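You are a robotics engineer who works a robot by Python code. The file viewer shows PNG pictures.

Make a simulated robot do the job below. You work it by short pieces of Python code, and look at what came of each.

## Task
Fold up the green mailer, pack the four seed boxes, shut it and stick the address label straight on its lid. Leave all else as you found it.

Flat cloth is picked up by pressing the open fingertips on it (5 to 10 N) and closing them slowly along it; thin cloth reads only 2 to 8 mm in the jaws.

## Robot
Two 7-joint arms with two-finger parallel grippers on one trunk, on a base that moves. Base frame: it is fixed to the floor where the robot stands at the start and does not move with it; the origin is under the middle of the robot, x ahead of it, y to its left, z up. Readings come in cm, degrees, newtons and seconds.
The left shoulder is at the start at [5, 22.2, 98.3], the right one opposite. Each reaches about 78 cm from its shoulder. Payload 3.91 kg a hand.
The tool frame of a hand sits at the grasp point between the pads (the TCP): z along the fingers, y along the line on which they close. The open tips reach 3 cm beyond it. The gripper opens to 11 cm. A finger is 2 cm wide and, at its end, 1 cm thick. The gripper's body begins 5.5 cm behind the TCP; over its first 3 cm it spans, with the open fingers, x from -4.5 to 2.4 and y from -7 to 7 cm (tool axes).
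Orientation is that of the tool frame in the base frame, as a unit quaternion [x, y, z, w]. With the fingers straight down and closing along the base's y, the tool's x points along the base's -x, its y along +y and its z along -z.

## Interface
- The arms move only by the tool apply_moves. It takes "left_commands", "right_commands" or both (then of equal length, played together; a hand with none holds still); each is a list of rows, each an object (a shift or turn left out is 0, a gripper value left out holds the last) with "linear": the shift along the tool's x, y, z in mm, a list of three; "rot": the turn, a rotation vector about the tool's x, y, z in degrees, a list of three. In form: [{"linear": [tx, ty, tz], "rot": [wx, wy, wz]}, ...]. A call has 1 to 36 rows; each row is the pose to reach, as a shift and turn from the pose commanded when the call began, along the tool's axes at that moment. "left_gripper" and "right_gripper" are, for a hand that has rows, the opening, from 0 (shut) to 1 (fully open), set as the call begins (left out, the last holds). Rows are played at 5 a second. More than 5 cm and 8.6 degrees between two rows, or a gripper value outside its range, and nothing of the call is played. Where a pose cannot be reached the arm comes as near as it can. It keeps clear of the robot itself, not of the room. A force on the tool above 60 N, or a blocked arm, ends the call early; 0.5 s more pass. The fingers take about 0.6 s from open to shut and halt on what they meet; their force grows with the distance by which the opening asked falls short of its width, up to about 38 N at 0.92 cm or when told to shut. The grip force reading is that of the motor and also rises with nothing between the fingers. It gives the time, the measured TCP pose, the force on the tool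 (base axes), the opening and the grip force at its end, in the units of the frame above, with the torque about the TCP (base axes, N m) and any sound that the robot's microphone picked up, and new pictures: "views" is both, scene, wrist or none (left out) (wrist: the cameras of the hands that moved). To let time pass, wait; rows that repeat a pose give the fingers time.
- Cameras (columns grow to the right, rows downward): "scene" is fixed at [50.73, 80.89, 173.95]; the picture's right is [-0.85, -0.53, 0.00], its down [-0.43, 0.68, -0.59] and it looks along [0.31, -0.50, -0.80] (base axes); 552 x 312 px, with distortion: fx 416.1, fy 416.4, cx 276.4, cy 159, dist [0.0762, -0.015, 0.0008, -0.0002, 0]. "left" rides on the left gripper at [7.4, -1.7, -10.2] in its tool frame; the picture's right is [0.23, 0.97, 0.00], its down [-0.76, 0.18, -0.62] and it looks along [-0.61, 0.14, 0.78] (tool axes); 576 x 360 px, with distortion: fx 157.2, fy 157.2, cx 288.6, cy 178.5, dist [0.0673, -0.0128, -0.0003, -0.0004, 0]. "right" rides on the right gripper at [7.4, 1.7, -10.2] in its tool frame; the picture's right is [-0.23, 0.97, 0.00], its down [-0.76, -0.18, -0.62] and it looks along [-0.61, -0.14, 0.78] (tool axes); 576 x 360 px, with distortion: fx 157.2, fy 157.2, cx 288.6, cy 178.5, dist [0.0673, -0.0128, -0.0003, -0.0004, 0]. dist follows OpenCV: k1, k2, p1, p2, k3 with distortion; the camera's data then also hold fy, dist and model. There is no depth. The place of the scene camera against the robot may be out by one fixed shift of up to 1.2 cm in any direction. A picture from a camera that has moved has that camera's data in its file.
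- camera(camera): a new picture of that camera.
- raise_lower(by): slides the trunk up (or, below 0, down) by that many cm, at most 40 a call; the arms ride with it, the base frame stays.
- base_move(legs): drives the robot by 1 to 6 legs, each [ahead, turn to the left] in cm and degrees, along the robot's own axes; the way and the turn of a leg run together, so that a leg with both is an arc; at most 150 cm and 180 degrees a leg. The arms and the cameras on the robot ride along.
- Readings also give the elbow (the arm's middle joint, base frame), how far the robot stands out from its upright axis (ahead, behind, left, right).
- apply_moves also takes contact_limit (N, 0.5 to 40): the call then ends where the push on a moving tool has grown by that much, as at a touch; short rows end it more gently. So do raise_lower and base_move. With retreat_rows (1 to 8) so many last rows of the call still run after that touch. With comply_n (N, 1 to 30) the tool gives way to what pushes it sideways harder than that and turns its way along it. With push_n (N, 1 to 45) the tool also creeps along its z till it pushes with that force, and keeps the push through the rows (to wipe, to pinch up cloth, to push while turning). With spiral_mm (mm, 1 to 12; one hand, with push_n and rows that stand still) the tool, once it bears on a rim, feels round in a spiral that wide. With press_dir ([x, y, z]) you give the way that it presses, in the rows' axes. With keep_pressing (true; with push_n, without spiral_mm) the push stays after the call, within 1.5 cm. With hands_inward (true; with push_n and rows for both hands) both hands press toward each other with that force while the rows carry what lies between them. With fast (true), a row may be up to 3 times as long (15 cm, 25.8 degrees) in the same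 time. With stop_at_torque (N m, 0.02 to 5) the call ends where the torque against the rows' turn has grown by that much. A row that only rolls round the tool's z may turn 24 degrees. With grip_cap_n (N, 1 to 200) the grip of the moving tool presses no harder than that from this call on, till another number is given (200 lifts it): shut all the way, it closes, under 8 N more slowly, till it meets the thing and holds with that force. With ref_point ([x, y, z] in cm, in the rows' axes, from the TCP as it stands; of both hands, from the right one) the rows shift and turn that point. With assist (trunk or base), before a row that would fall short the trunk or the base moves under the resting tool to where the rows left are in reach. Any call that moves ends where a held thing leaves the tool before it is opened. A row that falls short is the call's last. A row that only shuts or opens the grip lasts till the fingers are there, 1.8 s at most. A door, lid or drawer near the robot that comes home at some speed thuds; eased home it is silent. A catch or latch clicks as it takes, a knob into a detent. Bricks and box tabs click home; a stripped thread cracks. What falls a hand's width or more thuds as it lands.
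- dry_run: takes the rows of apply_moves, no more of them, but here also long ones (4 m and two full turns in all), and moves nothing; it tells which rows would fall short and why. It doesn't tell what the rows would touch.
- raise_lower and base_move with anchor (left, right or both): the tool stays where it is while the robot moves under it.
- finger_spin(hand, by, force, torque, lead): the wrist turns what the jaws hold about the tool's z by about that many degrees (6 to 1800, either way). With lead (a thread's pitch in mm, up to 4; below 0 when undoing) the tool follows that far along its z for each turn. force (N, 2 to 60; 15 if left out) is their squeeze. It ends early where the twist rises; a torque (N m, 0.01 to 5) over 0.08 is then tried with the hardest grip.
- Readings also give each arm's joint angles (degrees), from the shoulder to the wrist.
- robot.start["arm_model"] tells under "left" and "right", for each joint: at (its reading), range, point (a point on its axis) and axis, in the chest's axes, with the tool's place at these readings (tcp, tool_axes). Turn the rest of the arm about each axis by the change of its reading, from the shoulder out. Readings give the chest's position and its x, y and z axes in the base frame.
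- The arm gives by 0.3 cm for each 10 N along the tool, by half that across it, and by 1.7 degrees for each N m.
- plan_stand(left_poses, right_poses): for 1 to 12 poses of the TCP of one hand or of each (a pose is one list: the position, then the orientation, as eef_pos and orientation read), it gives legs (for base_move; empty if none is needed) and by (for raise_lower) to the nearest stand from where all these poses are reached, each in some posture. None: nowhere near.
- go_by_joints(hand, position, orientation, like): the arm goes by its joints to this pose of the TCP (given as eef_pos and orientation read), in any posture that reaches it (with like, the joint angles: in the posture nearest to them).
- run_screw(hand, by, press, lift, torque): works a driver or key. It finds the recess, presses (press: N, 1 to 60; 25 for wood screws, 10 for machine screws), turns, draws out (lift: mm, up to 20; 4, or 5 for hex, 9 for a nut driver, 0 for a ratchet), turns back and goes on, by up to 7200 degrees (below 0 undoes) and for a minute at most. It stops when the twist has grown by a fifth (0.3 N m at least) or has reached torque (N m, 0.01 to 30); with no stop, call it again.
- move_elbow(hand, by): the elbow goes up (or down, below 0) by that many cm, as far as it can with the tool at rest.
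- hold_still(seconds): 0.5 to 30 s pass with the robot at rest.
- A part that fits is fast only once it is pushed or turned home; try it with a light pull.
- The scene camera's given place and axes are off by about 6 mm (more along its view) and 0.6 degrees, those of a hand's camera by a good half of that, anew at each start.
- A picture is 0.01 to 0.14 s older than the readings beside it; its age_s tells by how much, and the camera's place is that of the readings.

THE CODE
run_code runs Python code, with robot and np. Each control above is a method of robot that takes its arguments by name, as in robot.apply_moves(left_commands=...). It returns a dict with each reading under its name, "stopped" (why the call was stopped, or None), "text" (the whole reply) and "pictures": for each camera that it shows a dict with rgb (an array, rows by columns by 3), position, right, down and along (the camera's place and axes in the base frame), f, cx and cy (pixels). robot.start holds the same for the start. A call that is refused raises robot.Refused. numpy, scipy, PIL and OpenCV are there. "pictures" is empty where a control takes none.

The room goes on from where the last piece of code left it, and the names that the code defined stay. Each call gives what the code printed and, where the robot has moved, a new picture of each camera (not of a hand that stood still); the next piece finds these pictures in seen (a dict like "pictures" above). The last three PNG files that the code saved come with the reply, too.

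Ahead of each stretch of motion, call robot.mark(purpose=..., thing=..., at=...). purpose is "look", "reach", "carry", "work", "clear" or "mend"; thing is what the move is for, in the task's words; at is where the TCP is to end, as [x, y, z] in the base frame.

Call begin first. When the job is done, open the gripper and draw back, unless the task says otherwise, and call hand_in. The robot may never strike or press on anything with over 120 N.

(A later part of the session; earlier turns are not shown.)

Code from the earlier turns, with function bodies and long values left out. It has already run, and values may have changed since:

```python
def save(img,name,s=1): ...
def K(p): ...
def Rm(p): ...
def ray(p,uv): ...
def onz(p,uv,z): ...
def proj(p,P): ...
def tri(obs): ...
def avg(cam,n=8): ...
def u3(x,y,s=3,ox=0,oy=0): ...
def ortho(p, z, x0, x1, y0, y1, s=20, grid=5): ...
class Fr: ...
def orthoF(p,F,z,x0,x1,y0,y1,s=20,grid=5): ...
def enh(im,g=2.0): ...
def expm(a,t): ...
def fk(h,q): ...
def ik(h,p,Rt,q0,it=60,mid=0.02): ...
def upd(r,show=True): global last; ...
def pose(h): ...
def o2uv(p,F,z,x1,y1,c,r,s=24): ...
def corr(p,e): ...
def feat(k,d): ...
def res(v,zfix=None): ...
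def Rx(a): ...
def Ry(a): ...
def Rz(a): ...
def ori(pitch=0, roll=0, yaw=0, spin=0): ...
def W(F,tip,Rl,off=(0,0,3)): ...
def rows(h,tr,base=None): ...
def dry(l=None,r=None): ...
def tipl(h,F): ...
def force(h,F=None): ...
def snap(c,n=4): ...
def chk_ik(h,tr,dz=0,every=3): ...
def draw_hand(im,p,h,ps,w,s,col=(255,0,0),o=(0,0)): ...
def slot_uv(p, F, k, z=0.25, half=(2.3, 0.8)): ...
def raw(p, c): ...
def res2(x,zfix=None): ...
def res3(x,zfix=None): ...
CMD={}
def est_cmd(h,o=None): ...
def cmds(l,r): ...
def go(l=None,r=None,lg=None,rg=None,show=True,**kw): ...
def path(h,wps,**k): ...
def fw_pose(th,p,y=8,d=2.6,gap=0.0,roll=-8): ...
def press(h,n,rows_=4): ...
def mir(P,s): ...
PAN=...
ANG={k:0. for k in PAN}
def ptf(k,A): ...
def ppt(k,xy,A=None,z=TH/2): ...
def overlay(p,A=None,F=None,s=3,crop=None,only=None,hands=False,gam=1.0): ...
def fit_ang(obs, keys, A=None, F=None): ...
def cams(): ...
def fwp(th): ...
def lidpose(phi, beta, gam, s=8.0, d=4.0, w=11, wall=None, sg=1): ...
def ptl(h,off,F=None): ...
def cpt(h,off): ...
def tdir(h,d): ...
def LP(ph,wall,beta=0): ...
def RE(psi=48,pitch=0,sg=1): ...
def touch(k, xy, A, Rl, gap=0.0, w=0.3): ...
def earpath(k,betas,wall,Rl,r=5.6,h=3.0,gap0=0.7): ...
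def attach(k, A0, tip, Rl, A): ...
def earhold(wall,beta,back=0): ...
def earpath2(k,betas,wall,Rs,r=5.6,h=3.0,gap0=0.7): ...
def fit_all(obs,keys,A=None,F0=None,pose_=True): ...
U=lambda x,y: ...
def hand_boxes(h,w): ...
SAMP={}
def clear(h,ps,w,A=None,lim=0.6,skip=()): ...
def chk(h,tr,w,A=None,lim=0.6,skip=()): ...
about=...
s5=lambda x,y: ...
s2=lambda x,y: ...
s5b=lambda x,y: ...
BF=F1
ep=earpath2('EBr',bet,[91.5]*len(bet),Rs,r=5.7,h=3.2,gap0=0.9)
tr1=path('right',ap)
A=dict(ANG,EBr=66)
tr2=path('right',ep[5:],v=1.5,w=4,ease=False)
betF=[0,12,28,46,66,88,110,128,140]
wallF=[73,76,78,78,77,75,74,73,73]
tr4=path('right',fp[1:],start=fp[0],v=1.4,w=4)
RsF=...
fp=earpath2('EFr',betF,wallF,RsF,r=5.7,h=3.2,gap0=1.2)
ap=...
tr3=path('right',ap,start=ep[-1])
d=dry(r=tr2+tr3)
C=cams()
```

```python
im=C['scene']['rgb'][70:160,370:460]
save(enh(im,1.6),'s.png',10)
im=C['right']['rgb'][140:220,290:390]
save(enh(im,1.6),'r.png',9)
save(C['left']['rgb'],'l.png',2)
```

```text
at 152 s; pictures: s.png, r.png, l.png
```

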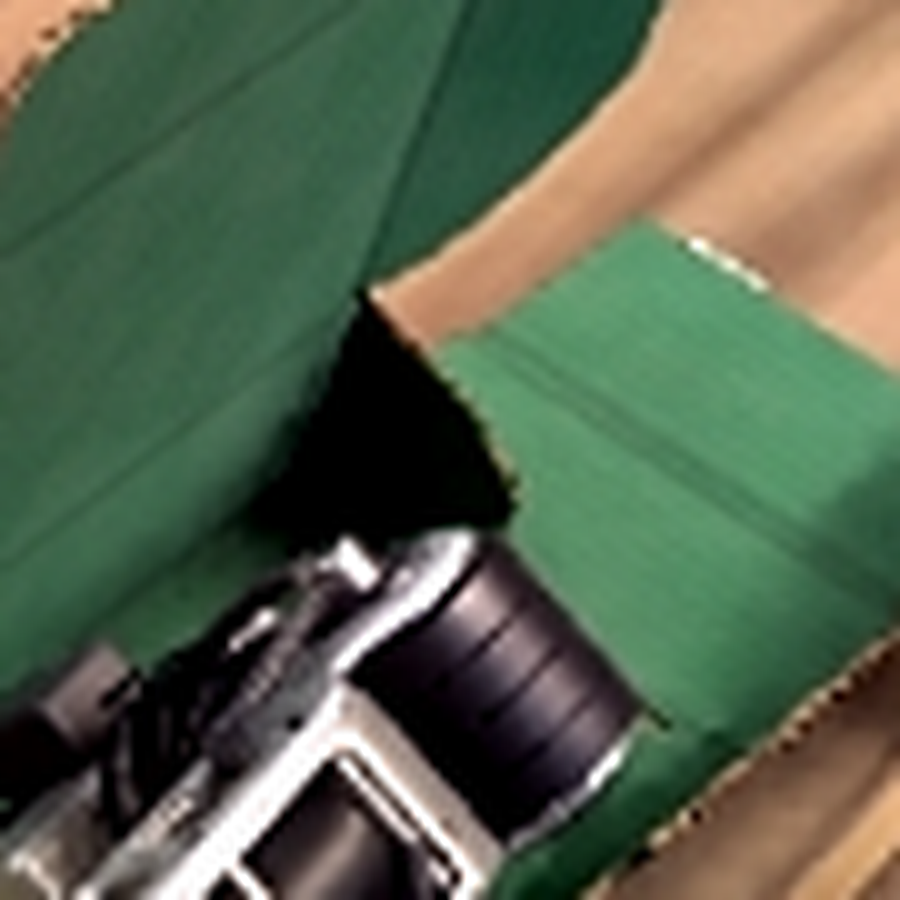

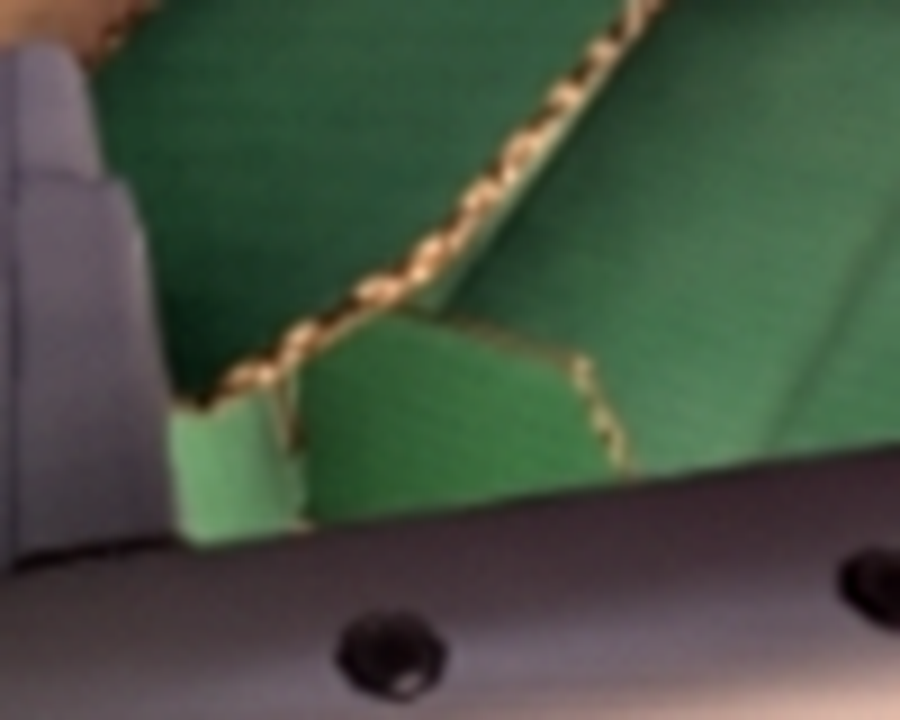

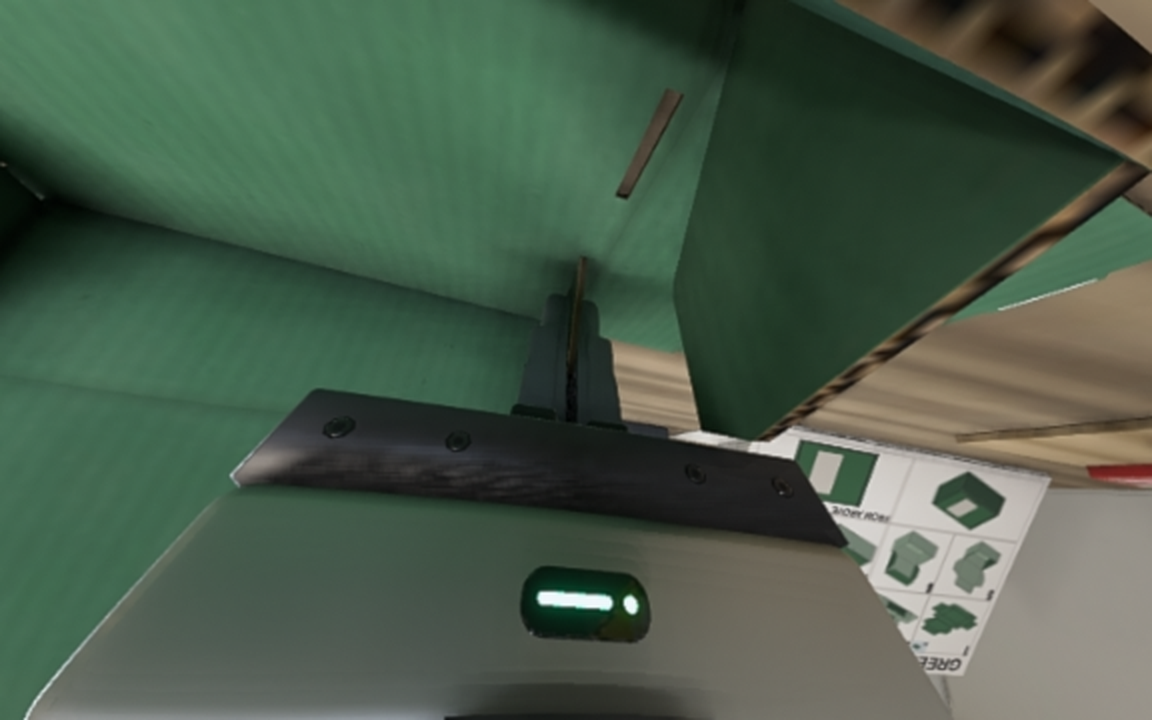

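```python
s10=lambda x,y:u3(x,y,10,370,70)
obs=[(C['scene'],'Il',(7.07,27.73),s5b(133,860)),(C['scene'],'Ir',(7.07,-27.73),s10(642,212)),(C['scene'],'Ir',(-7.07,-27.73),s5b(970,478)),
(C['scene'],'EBr',(13.6,-18.8),s10(515,495)),(C['scene'],'EBr',(14.85,-16.3),s10(470,405)),(C['scene'],'EBr',(15.1,-11.5),s10(368,290)),
(C['right'],'EBr',(13.6,-18.8),u3(580,358,9,290,140)),(C['left'],'base',(-4,11.13),s2(649,143)),(C['right'],'base',(-7.68,-11.6),s2(612,280))]
F2,A2=fit_all(obs,['EBr'])
print(clear('left',pose('left'),0.22,ANG,lim=1.5))
```

```text
pose [-0.12  0.32  0.07] {'EBr': 100.3} res [ 1.   2.3 -1.6  0.8 -0.9  1.   0.4  0.7 -0.1  1.  -1.4  1.1  0.1  0.3 -2.5 -0.1  2.6 -2.9]
['base/tip 1.1', 'F/cam 0.2', 'EFl/body 0.0', 'EBl/tip -0.1', 'Ol/tip 1.1', 'table 1.3']
at 152 s; pictures: none, as the robot has not moved
```

```python
BF=F2;ANG.update(EBr=100)
betF=[0,12,28,46,66,88,110,126,138]
fp=earpath2('EFr',betF,wallF,RsF,r=5.7,h=3.2,gap0=1.2)
robot.mark(purpose='work',thing='right front ear of the mailer',at=fp[-1][0].round(1).tolist())
tr4=path('right',fp[1:],v=1.4,w=4,ease=False)
o=go(r=tr4,contact_limit=7)
C=cams()
A=dict(ANG,EFr=138)
save(overlay(C['scene'],A,BF,s=5,crop=(280,20,500,240)),'s.png')
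save(overlay(C['right'],A,BF,s=2),'r.png')
```

```text
t=159.8  {'left_still pressing with': 25}
  l tip [ 3.47 10.77  1.82] z [ 0.5   0.04 -0.87] F [ 1.4  6.8 25.4] mean None T [0.14 0.2  0.22] w 0.22 g 38.5
  r tip [-4.2  -7.86  4.47] z [-0.    0.71 -0.7 ] F [ 0.  -0.4  0.4] mean None T [-0.02 -0.01 -0.01] w 0.21 g 0.2
at 160 s; pictures: scene, right, s.png, r.png
```

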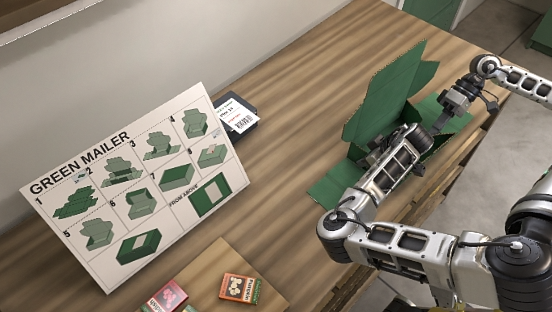

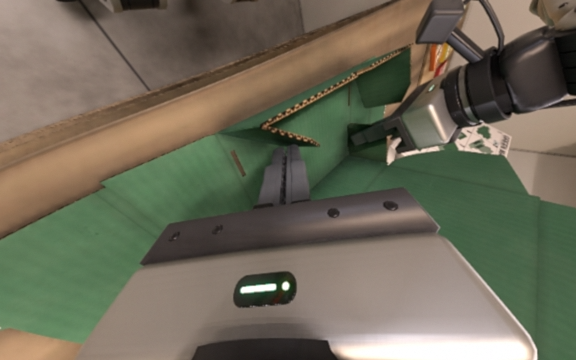

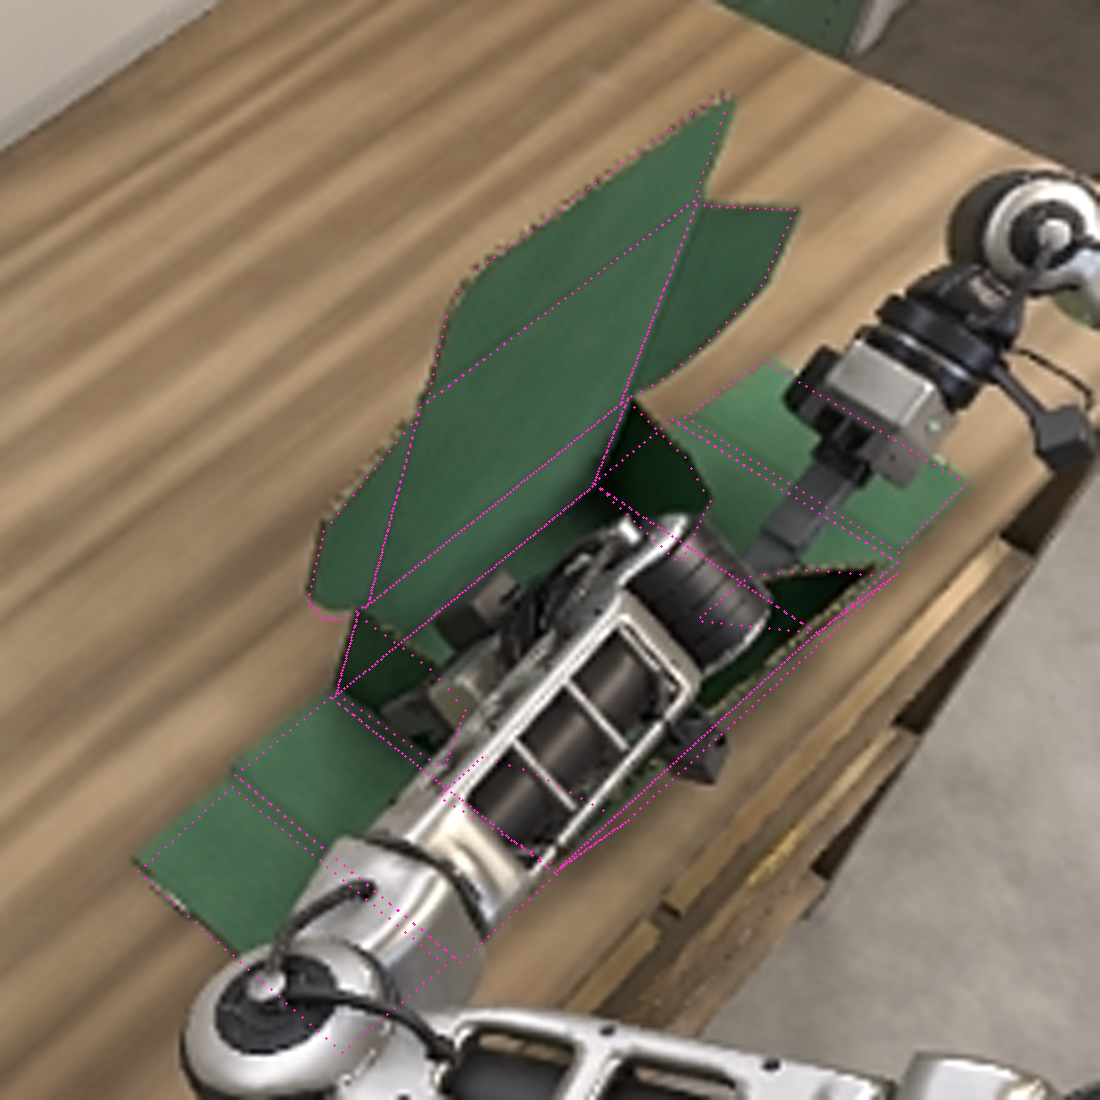

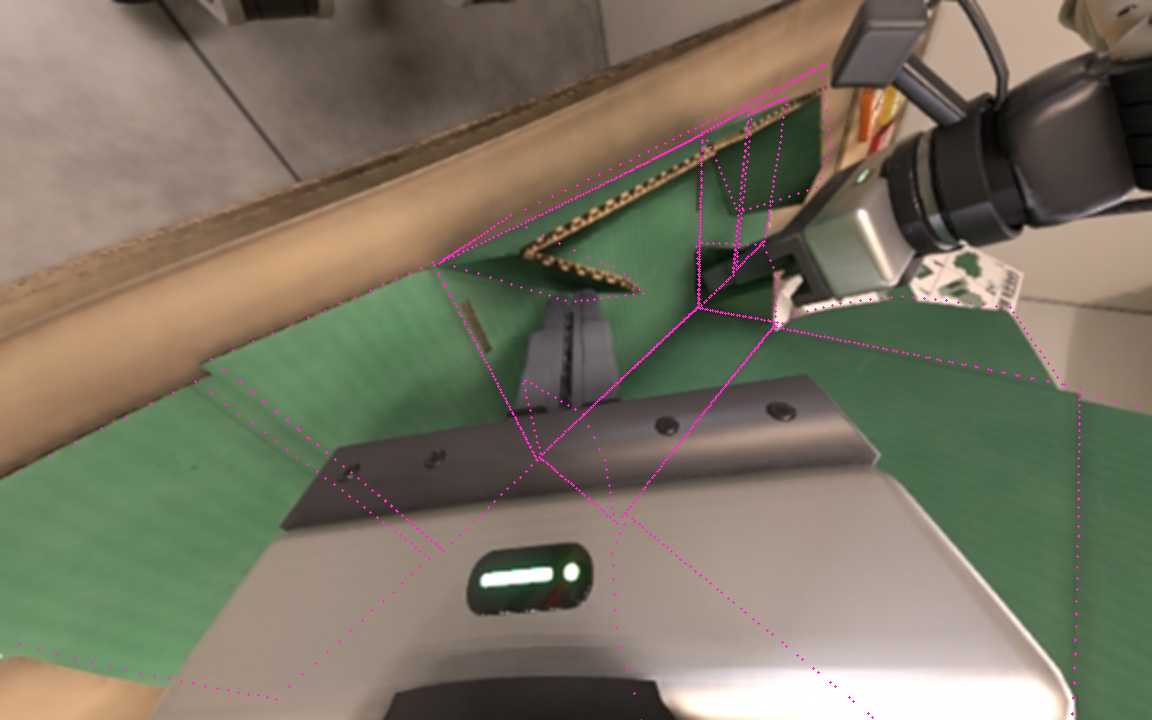

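```python
obs=[(C['right'],'F',(-15.36,-11.5),s2(526,252)),(C['right'],'F',[(-15.36,-11.5),(-15.36,11.5)],s2(650,180)),(C['scene'],'F',(-15.36,-11.5),s5b(876,566)),
(C['right'],'EFr',[(-15.1,-11.5),(-14.85,-16.3)],s2(590,272)),(C['right'],'EFr',(-13.6,-18.8),s2(638,290)),
(C['right'],'base',(-7.68,-11.6),s2(436,265)),(C['right'],'base',(-4,-11.13),s2(476,326)),(C['right'],'Or',(-7.8,-19.5),s2(202,368)),
(C['scene'],'Il',(7.07,27.73),s5b(133,860)),(C['scene'],'Ir',(7.07,-27.73),s5b(770,358)),(C['scene'],'Ir',(-7.07,-27.73),s5b(970,482))]
F3,A3=fit_all(obs,['F','EFr'],A=dict(ANG,F=80,EFr=130))
print(tipl('left',F3))
```

```text
pose [ 0.12 -0.23 -0.39] {'F': 79.5, 'EFr': 145.3} res [-2.3 -0.1  0.7  1.3  1.6 -1.1 -0.   0.1  0.5  0.  -0.7  0.7  0.9  1.4  0.9 -2.9  0.9  0.9 -0.8  0.  -0.3 -0. ]
[ 3.28 11.02  1.82]
at 160 s; pictures: none, as the robot has not moved
```

```python
BF=F3;ANG.update(F=79.5,EFr=72)
import linecache
ks=[k for k in linecache.cache if not k.startswith('/')]
print(ks[-60:])
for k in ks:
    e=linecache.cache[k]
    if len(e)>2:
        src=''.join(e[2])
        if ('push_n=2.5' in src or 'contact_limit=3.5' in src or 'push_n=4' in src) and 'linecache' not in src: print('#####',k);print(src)
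```

```text
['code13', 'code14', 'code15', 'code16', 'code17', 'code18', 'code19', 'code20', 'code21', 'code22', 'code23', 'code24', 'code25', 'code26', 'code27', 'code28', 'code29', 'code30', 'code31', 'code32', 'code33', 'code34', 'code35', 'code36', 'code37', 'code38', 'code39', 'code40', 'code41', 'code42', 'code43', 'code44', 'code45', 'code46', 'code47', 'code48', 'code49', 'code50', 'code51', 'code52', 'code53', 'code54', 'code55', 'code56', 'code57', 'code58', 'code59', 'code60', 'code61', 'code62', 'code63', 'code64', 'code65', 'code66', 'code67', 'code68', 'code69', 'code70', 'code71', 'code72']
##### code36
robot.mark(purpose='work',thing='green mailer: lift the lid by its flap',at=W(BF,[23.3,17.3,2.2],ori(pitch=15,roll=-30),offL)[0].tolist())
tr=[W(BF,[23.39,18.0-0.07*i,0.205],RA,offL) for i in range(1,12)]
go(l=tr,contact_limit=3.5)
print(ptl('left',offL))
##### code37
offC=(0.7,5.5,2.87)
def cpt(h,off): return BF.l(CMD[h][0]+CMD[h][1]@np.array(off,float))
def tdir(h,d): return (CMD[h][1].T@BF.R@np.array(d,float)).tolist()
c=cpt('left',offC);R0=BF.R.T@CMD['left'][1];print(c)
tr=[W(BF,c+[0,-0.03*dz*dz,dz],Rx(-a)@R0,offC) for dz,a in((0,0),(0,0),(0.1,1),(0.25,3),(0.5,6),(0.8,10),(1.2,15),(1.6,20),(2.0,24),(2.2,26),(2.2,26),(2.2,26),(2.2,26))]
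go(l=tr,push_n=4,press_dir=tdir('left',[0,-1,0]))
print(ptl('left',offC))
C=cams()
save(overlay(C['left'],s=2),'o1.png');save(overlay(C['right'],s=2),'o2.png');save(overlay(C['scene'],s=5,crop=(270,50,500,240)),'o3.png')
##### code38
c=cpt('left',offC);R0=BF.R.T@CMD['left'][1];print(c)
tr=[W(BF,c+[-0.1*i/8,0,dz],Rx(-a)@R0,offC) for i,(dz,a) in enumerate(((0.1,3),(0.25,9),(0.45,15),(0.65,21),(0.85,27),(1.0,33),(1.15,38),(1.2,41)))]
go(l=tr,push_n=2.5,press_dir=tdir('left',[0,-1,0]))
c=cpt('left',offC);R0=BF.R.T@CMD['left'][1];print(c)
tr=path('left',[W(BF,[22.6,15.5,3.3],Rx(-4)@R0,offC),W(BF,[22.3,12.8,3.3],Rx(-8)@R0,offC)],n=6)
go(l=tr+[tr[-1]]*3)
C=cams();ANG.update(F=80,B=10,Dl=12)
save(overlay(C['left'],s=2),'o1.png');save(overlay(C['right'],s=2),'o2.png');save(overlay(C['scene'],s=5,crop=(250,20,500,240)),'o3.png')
at 160 s; pictures: none, as the robot has not moved
```

```python
def SP(sg,u,z,a,edge,x=1.0,pitch=10,spin=0,F=None):
    # hand pose for side sg: point 'edge' (cm along closing line, inward +) of the fingertips at u (inward from the side crease), z
    return W(F or BF,[x,sg*(11.75-u),z],ori(pitch=pitch,roll=-sg*a,spin=spin),off=(0,-sg*edge,3))
def pol(r,ps): return -r*np.cos(np.radians(ps)),0.125+r*np.sin(np.radians(ps))
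def pdist(k1,k2,A):
    P=ppt(k1,SAMP[k1],A);Rr,t=ptf(k2,A);X=(P-t)@Rr
    from matplotlib.path import Path
def mind(k1,k2,A):
    from scipy.spatial import cKDTree
    def dense(k):
        Q=np.array(PAN[k][3]);E=np.concatenate([np.linspace(a,b,60) for a,b in zip(Q,np.roll(Q,-1,0))]);return np.r_[E,SAMP[k]]
    P=ppt(k1,dense(k1),A);Q=ppt(k2,dense(k2),A);return cKDTree(P).query(Q)[0].min()
for B in (90,85,80,77):
    print(B,[round(min(mind('Ir','Dr',dict(ANG,B=B,Or=t)),mind('Ir','L',dict(ANG,B=B,Or=t))),2) for t in range(55,95,5)])
ret=[W(BF,[-2.8,-12.5,5.0],ori(pitch=3,roll=45)),W(BF,[-2.0,-18,5.0],ori(pitch=6,roll=43)),W(BF,[-0.3,-26,4.5],ori(pitch=10,roll=40)),SP(-1,-17.6,2.9,38,1.1),SP(-1,-17.6,1.9,38,1.1)]
trR=path('right',ret)
chk('right',trR,0.25,ANG,lim=0.6)
psA=[(15.3,7.5),(14.9,18),(14.4,35),(14.1,55),(13.9,72),(13.9,86)]
wA=[SP(-1,*pol(r,p),38,1.1) for r,p in psA]
trA=path('right',wA,start=ret[-1],v=2.0)
for (r,p),ps in zip(psA,wA): print(p,clear('right',ps,0.25,dict(ANG,B=79,Or=p,EBr=90,EFr=90),lim=1.0))
print(len(trR),len(trA));chk_ik('right',trR+trA)
dry(r=trR+trA)
```

```text
90 [np.float64(3.46), np.float64(2.5), np.float64(1.22), np.float64(0.1), np.float64(0.19), np.float64(0.08), np.float64(0.08), np.float64(0.22)]
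85 [np.float64(3.52), np.float64(2.55), np.float64(1.26), np.float64(0.03), np.float64(0.07), np.float64(0.13), np.float64(0.36), np.float64(0.61)]
80 [np.float64(3.59), np.float64(2.64), np.float64(1.47), np.float64(0.73), np.float64(0.75), np.float64(0.91), np.float64(1.07), np.float64(1.29)]
77 [np.float64(3.72), np.float64(2.83), np.float64(1.96), np.float64(1.37), np.float64(1.3), np.float64(1.39), np.float64(1.51), np.float64(1.71)]
 row 0 [-3.7 -9.5  4.8] ['EFr/fin -0.8']
 row 1 [ -3.1 -11.7   5. ] ['EFr/fin -0.8']
 row 2 [ -2.5 -14.1   5. ] ['EFr/tip -0.3']
 row 9 [  1.  -30.2   1.2] ['table 0.4']
7.5 ['Ir/tip -0.6', 'table 0.6']
18 ['Ir/tip -0.5']
35 ['Ir/tip -0.6']
55 ['Ir/fin -0.2']
72 ['Ir/tip -0.1']
86 ['Ir/tip -0.1']
10 14
0 [  11.   49.  -13.  109.  -88.   82. -154.] err 0.0 0.0 elbow [-38. -24.  15.]
3 [   6.   56.   -6.  102.  -83.   81. -164.] err 0.0 0.0 elbow [-39. -26.  18.]
6 [   5.   48.   11.   92.  -92.   94. -172.] err 0.6 2.8 elbow [-40. -24.  15.]
7 [   5.   50.   11.   88.  -93.   95. -172.] err 1.5 7.4 elbow [-40. -25.  16.]
8 [   4.   52.   10.   84.  -93.   93. -172.] err 2.6 11.9 elbow [-40. -25.  16.]
9 [   2.   53.    9.   83.  -93.   89. -172.] err 3.2 13.9 elbow [-41. -26.  17.]
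10 [   2.   52.    8.   85.  -93.   89. -172.] err 2.9 11.9 elbow [-40. -25.  17.]
11 [   3.   52.    7.   86.  -93.   88. -172.] err 2.5 10.1 elbow [-40. -25.  16.]
12 [   5.   51.    7.   87.  -93.   90. -172.] err 1.9 7.7 elbow [-40. -25.  16.]
13 [   7.   51.    7.   89.  -93.   92. -172.] err 1.1 4.4 elbow [-39. -25.  16.]
15 [  11.   54.    3.   93.  -89.   92. -169.] err 0.0 0.0 elbow [-38. -26.  18.]
18 [  15.   56.   -0.  101.  -87.   91. -159.] err 0.0 0.0 elbow [-37. -26.  19.]
21 [  20.   55.   -7.  108.  -88.   89. -150.] err 0.0 0.0 elbow [-35. -26.  19.]
23 [  23.   54.  -10.  110.  -89.   87. -145.] err 0.0 0.0 elbow [-34. -26.  19.]
dry: right hand would fall short: row 7, 8, 9, 10, 11, 12, 13, 14 (row 7: joint 7 at its end (1 is at the shoulder); short by 1.1 cm and 1.0 degrees; another posture of the arm reaches the last pose; with assist the robot looks for a place from which the rows are in reach)
at 160 s; pictures: scene
```

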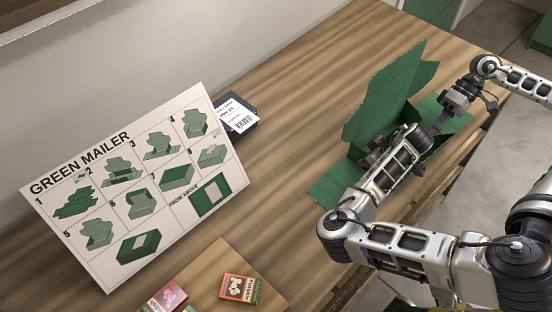

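```python
ret=[W(BF,[-2.8,-12.5,5.0],ori(pitch=3,roll=45,spin=-3)),W(BF,[-2.0,-18,5.0],ori(pitch=6,roll=43,spin=-9)),W(BF,[-0.3,-26,4.8],ori(pitch=10,roll=40,spin=-17)),SP(-1,-17.8,3.2,38,1.1,spin=-20),SP(-1,-17.8,2.0,38,1.1,spin=-20)]
trR=path('right',ret)
chk('right',trR,0.25,ANG,lim=0.6)
psA=[(15.3,7.8),(14.9,18),(14.4,35),(14.1,55),(13.9,72),(13.9,86)]
wA=[SP(-1,*pol(r,p),38,1.1,spin=s) for (r,p),s in zip(psA,[-20,-16,-10,-4,0,0])]
trA=path('right',wA,start=ret[-1],v=2.0)
for (r,p),ps in zip(psA,wA): print(p,clear('right',ps,0.25,dict(ANG,B=79,Or=p,EBr=90,EFr=90),lim=1.0))
print(len(trR),len(trA));chk_ik('right',trR+trA)
d=dry(r=trR+trA)
```

```text
row 0 [-3.7 -9.5  4.8] ['EFr/fin -0.8']
 row 1 [ -3.  -11.7   5. ] ['EFr/fin -0.8']
 row 2 [ -2.5 -14.2   5. ] ['EFr/tip -0.3']
 row 9 [  0.6 -30.3   1.3] ['table 0.5']
7.8 ['Ir/tip -0.6', 'table 0.7']
18 ['Ir/tip -0.6']
35 ['Ir/tip -0.6']
55 ['Ir/tip -0.2']
72 ['Ir/tip -0.1']
86 ['Ir/tip -0.1']
10 14
0 [  11.   49.  -13.  109.  -88.   82. -153.] err 0.0 0.0 elbow [-38. -24.  15.]
3 [   6.   56.   -6.  102.  -82.   81. -156.] err 0.0 0.0 elbow [-39. -26.  18.]
6 [   5.   61.   -1.   91.  -79.   82. -159.] err 0.0 0.0 elbow [-40. -28.  20.]
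9 [  10.   60.   -6.   78.  -81.   83. -166.] err 0.0 0.0 elbow [-39. -27.  20.]
12 [   9.   60.   -6.   86.  -82.   81. -161.] err 0.0 0.0 elbow [-39. -28.  20.]
15 [  11.   63.   -5.   94.  -80.   82. -160.] err 0.0 0.0 elbow [-39. -28.  21.]
18 [  16.   63.   -8.  102.  -81.   83. -156.] err 0.0 0.0 elbow [-38. -28.  22.]
21 [  22.   61.  -13.  108.  -83.   82. -150.] err 0.0 0.0 elbow [-36. -28.  22.]
23 [  25.   59.  -16.  110.  -86.   82. -145.] err 0.0 0.0 elbow [-35. -27.  21.]
dry: every row is in reach
at 160 s; pictures: scene
```

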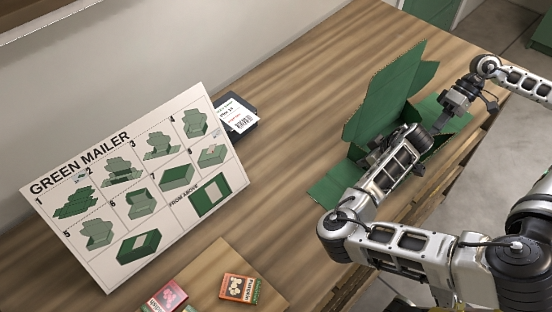

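```python
robot.mark(purpose='reach',thing='right side wall of the mailer',at=ret[-1][0].round(1).tolist())
o=go(r=trR)
c0=CMD['left'];cL0=c0
tr=[about(about(c0,[0,-1,0],[7.68,0,0.13],-12.5*u),[1,0,0],[0,11.75,0.0],-4.3*v) for u,v in ((0.03,0),(0.1,0),(0.25,0.1),(0.45,0.3),(0.65,0.55),(0.85,0.8),(0.96,0.95),(1,1),(1,1))]
robot.mark(purpose='work',thing='green mailer (tip its right edge up)',at=tr[-1][0].round(1).tolist())
o=go(l=tr,push_n=5,press_dir=tdir('left',[0,0,-1]),keep_pressing=True)
C=cams()
class TF:
    # box frame tipped about a line
    def __init__(s,F,axis,pt,deg):
        E=expm(F.R@np.array(axis,float),np.radians(deg));c=F.w(pt);s.o=c+E@(F.o-c);s.R=E@F.R;s.a=F.a
    def w(s,p): return np.array(p,float)@s.R.T+s.o
    def l(s,p): return (np.array(p,float)-s.o)@s.R
Ft=TF(BF,[1,0,0],[0,11.75,0],-4.2)
A=dict(ANG,B=79,EBr=72,Ol=4.2)
save(overlay(C['scene'],A,Ft,s=5,crop=(280,20,500,240)),'s.png')
save(overlay(C['right'],A,Ft,s=2),'r.png')
```

```text
t=162.3  {'left_still pressing with': 25}
  l tip [ 3.28 11.01  1.82] z [ 0.5   0.04 -0.87] F [ 0.8  5.8 25.2] mean None T [0.18 0.2  0.26] w 0.22 g 38.3
  r tip [  0.59 -30.24   1.3 ] z [ 0.18  0.61 -0.77] F [-0.2 -0.4  0.2] mean None T [0.01 0.   0.  ] w 0.21 g 0.0
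t=164.4  {'left_still pressing with': 5}
  l tip [ 3.78 11.16  2.63] z [ 0.3  -0.02 -0.95] F [0.6 1.8 7.7] mean None T [ 0.33 -0.41  0.07] w 0.22 g 37.8
  r tip [  0.69 -30.27   1.27] z [ 0.18  0.61 -0.77] F [ 0.7 -1.  -0.5] mean None T [ 0.02 -0.02 -0.01] w 0.21 g 0.1
at 164 s; pictures: scene, right, left, s.png, r.png
```

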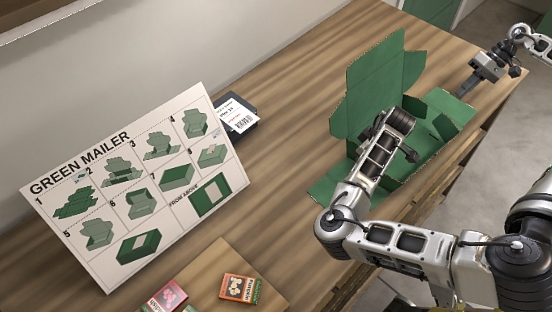

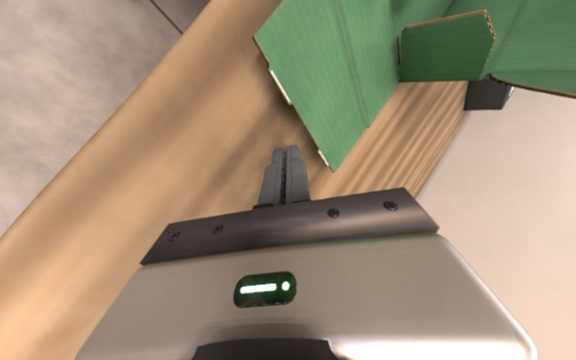

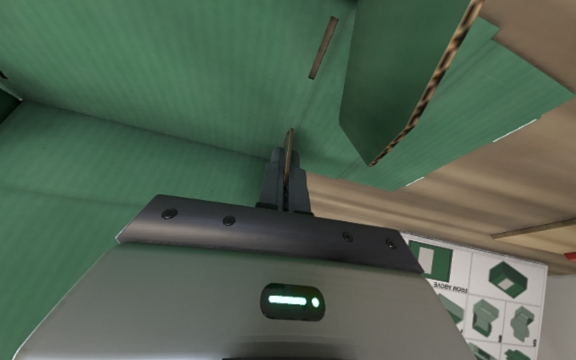

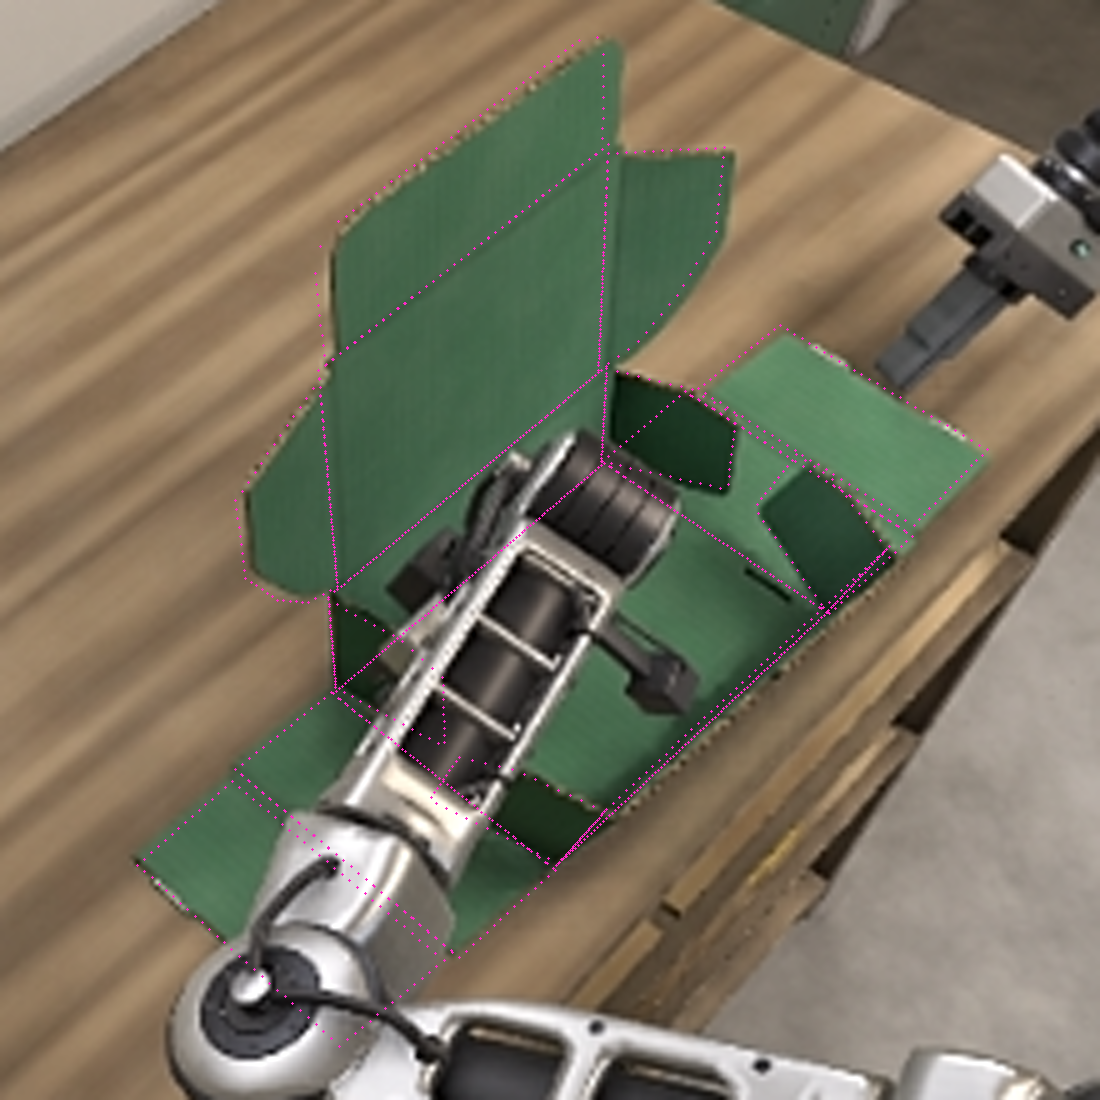

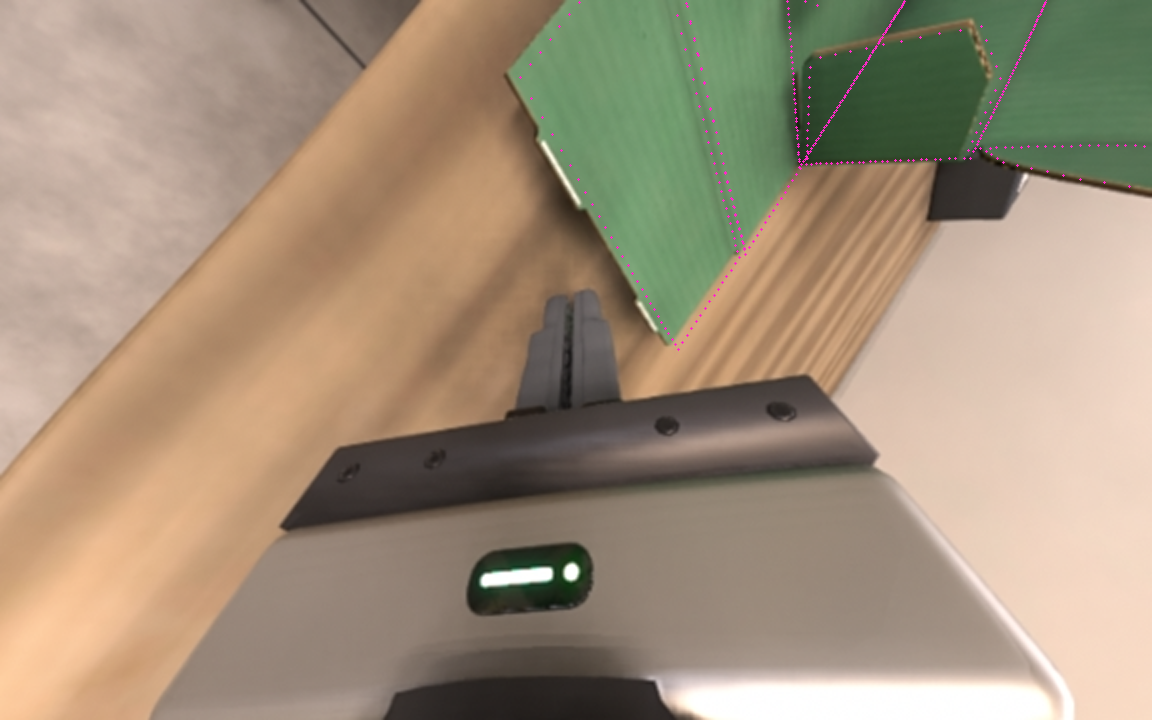

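```python
for a,b in [((506,76),(986,461)),((668,345),(785,332))]:
    P=tri([(C['right'],s2(*a)),(C['scene'],s5b(*b))])
    P=P[0] if isinstance(P,tuple) else P
    print(BF.l(P))
for x in (-1,1):
    for y in (-1.1,1.1): print(x,y,ptl('right',(x,y,3)))
```

```text
[ -7.33 -27.56   2.32]
[  6.65 -27.78   2.62]
-1 -1.1 [  1.25 -31.41   0.5 ]
-1 1.1 [  1.99 -29.87   1.88]
1 -1.1 [ -0.6  -30.67   0.65]
1 1.1 [  0.14 -29.12   2.04]
at 164 s; pictures: none, as the robot has not moved
```

```python
ANG.update(B=79,EBr=74,F=77,EFr=70)
w0=[SP(-1,-16.6,1.62,33,1.1,spin=-20),SP(-1,-15.2,1.68,34,1.1,spin=-20)]
tr0=path('right',w0,n=4,ease=False)
chk('right',tr0,0.25,dict(ANG,Or=9),lim=0.5)
psA=[(15.0,11),(14.8,20),(14.4,35),(14.1,55),(13.9,72),(13.9,84)]
wA=[SP(-1,*pol(r,p),a,1.1,spin=s) for (r,p),s,a in zip(psA,[-19,-16,-10,-4,0,0],[35,37,38,38,38,38])]
trA=path('right',wA,start=w0[-1],v=1.6)
c0=CMD['left']
trL=[c0]*4+[about(c0,[1,0,0],[0,11.75,0.0],4.6*min(1,(i+1)/6)) for i in range(len(trA))]
print(len(tr0),len(trA))
d=dry(l=trL,r=tr0+trA)
if 'every row' in d['text']:
    robot.mark(purpose='work',thing='right side wall of the mailer',at=wA[-1][0].round(1).tolist())
    n1=4+7
    o=go(l=trL[:n1],r=(tr0+trA)[:n1])
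    C=cams()
    uz=ptl('right',(0,1.1,3));th=np.degrees(np.arctan2(uz[2],-(uz[1]+11.75)));print(uz,th)
    A=dict(ANG,Or=th+2)
    save(overlay(C['scene'],A,BF,s=5,crop=(280,20,500,240)),'s.png')
    save(overlay(C['right'],A,BF,s=2),'r.png')
```

```text
row 0 [  0.6 -30.    1.2] ['table 0.4']
 row 1 [  0.6 -29.5   1. ] ['table 0.3']
 row 2 [  0.6 -28.8   1. ] ['Ir/tip 0.4', 'table 0.3']
 row 3 [  0.6 -27.8   1. ] ['Ir/tip -0.3', 'table 0.3']
4 15
dry: every row is in reach
t=167.1  
  l tip [ 3.73 11.12  2.58] z [ 0.3   0.05 -0.95] F [2.1 4.4 7.7] mean None T [ 0.03 -0.37  0.21] w 0.22 g 37.7
  r tip [  0.94 -23.44   8.72] z [ 0.17  0.61 -0.78] F [-0.7 -1.   0.2] mean None T [-0.02  0.01 -0.01] w 0.22 g 0.0
[  1.1  -22.59   9.41] 40.94935671812307
at 167 s; pictures: scene, right, left, s.png, r.png
```

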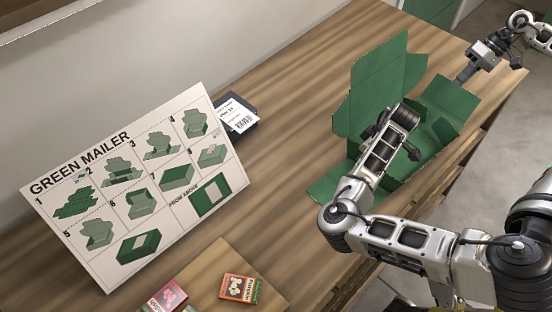

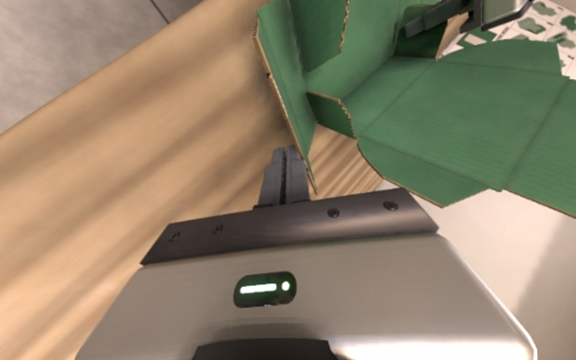

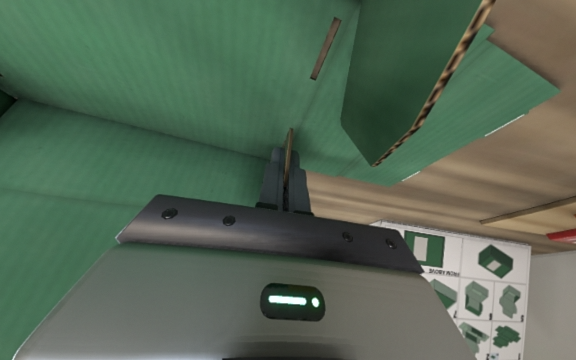

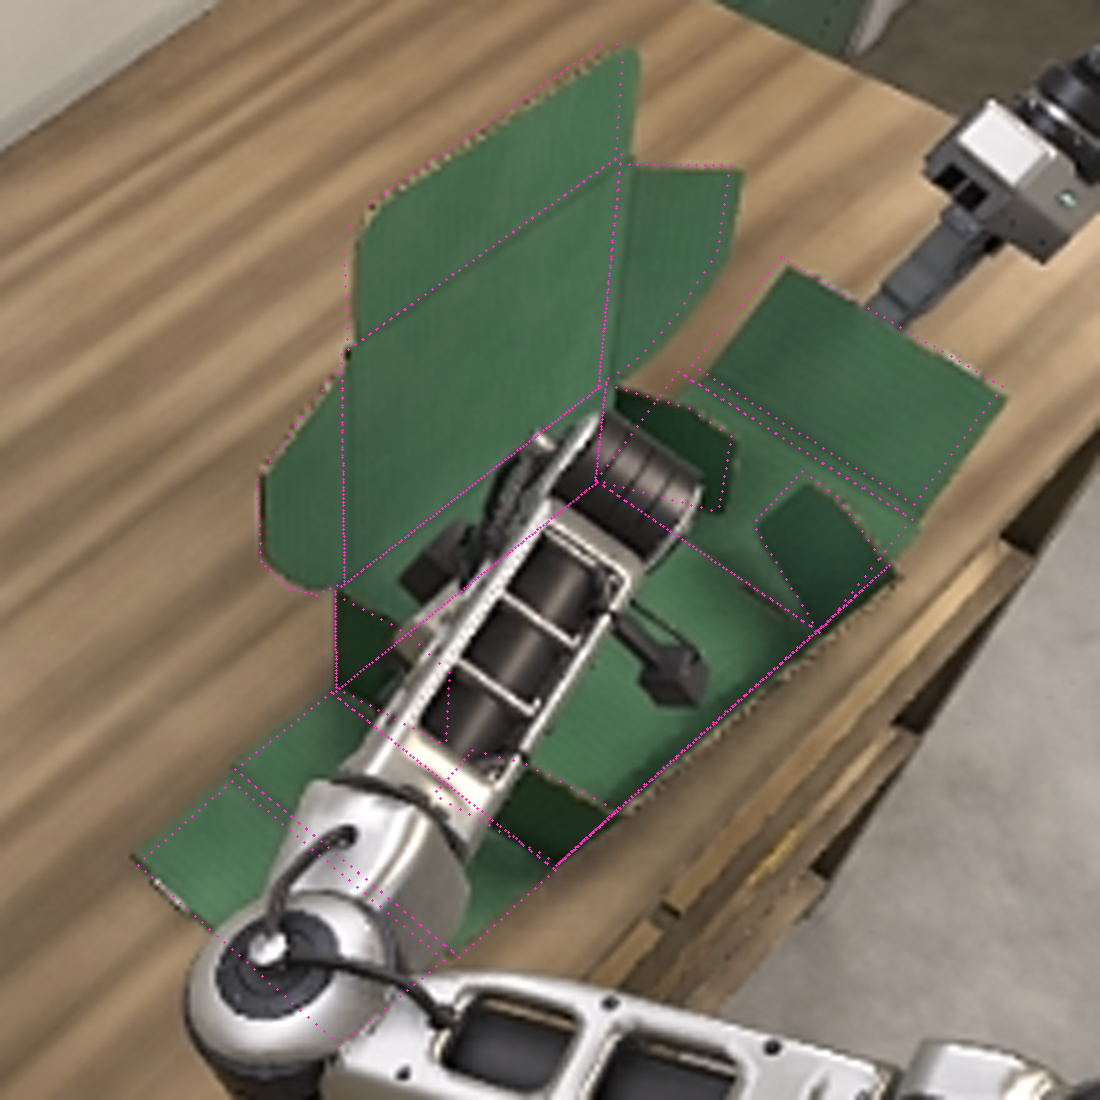

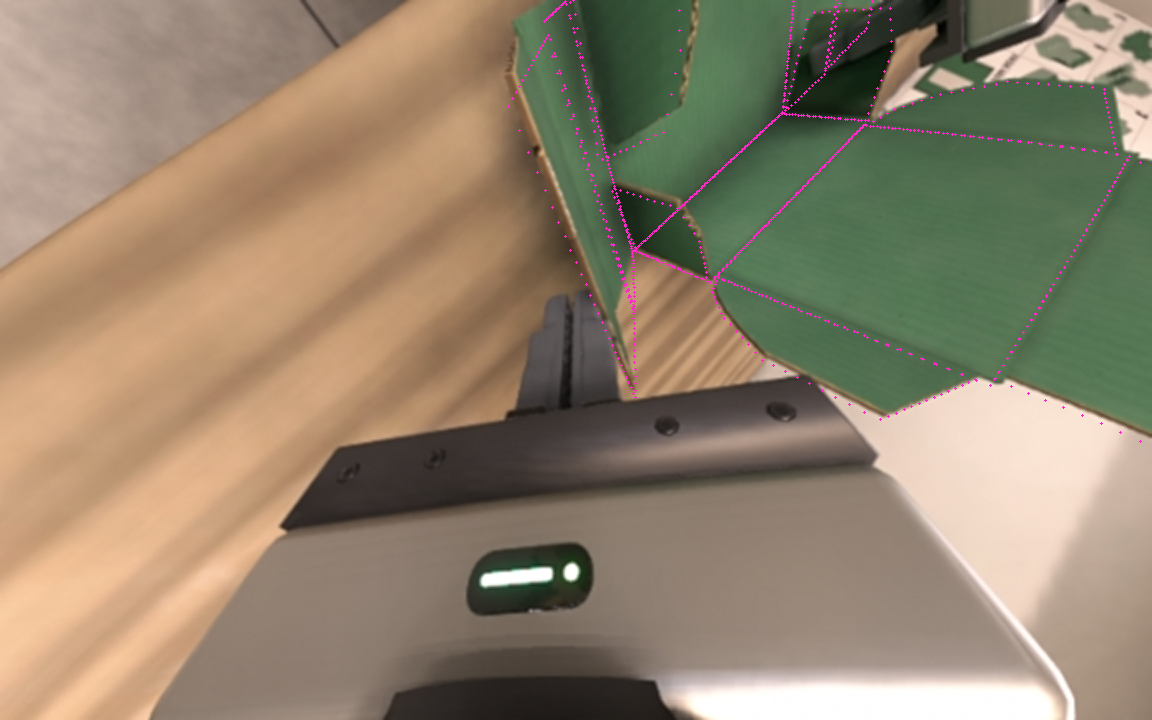

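```python
obs=[(C['scene'],'Ir',(7.07,-27.73),s5b(790,266)),(C['scene'],'Ir',(-7.07,-27.73),s5b(1008,398)),(C['scene'],'Il',(7.07,27.73),s5b(133,858)),
(C['scene'],'Or',(-7.8,-19.5),s5b(918,523)),(C['scene'],'Or',(7.8,-19.5),s5b(682,380)),
(C['right'],'Ir',(-7.07,-27.73),s2(512,72)),(C['right'],'Ir',(7.07,-27.73),s2(632,388)),(C['right'],'Or',(-7.8,-19.5),s2(514,22)),
(C['right'],'base',(7.68,-11.6),s2(633,252)),(C['right'],'base',(7.68,11.5),s2(784,112)),(C['left'],'base',(-4,11.13),(326,49)),
(C['scene'],'EFr',(-13.6,-18.8),s5b(812,483)),(C['scene'],'F',(-15.36,-11.5),s5b(900,577)),(C['scene'],'EBr',(13.6,-18.8),s5b(737,445)),(C['right'],'EBr',(13.6,-18.8),s2(681,200)),(C['right'],'EFr',(-13.6,-18.8),s2(683,105)),
(C['scene'],'Dr',(27.3,-17.58),s5b(745,172))]
F4,A4=fit_all(obs,['Or','Sr','F','EFr','EBr','B'],A=dict(ANG,Or=38,Sr=10))
A=dict(ANG,**A4)
save(overlay(C['scene'],A,F4,s=8,crop=(380,50,500,160)),'s.png')
save(overlay(C['right'],A,F4,s=4,crop=(220,0,420,220)),'r.png')
```

```text
pose [-0.24  0.3  -0.54] {'Or': 32.1, 'Sr': 20.9, 'F': 73.1, 'EFr': 75.6, 'EBr': 73.9, 'B': 79.6} res [-1.6  0.2 -1.1  0.1  0.2  1.7 -0.4  1.7  0.7  0.7 -0.7  0.5  1.6 -0.7  0.  -0.8  1.  -3.1 -0.1 -0.8 -2.9  0.6 -1.6 -0.3 -0.4  0.5 -0.5 -0.3 -1.2 -1.  -0.8
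 -0.7 -1.7  0.1]
at 167 s; pictures: s.png, r.png
```

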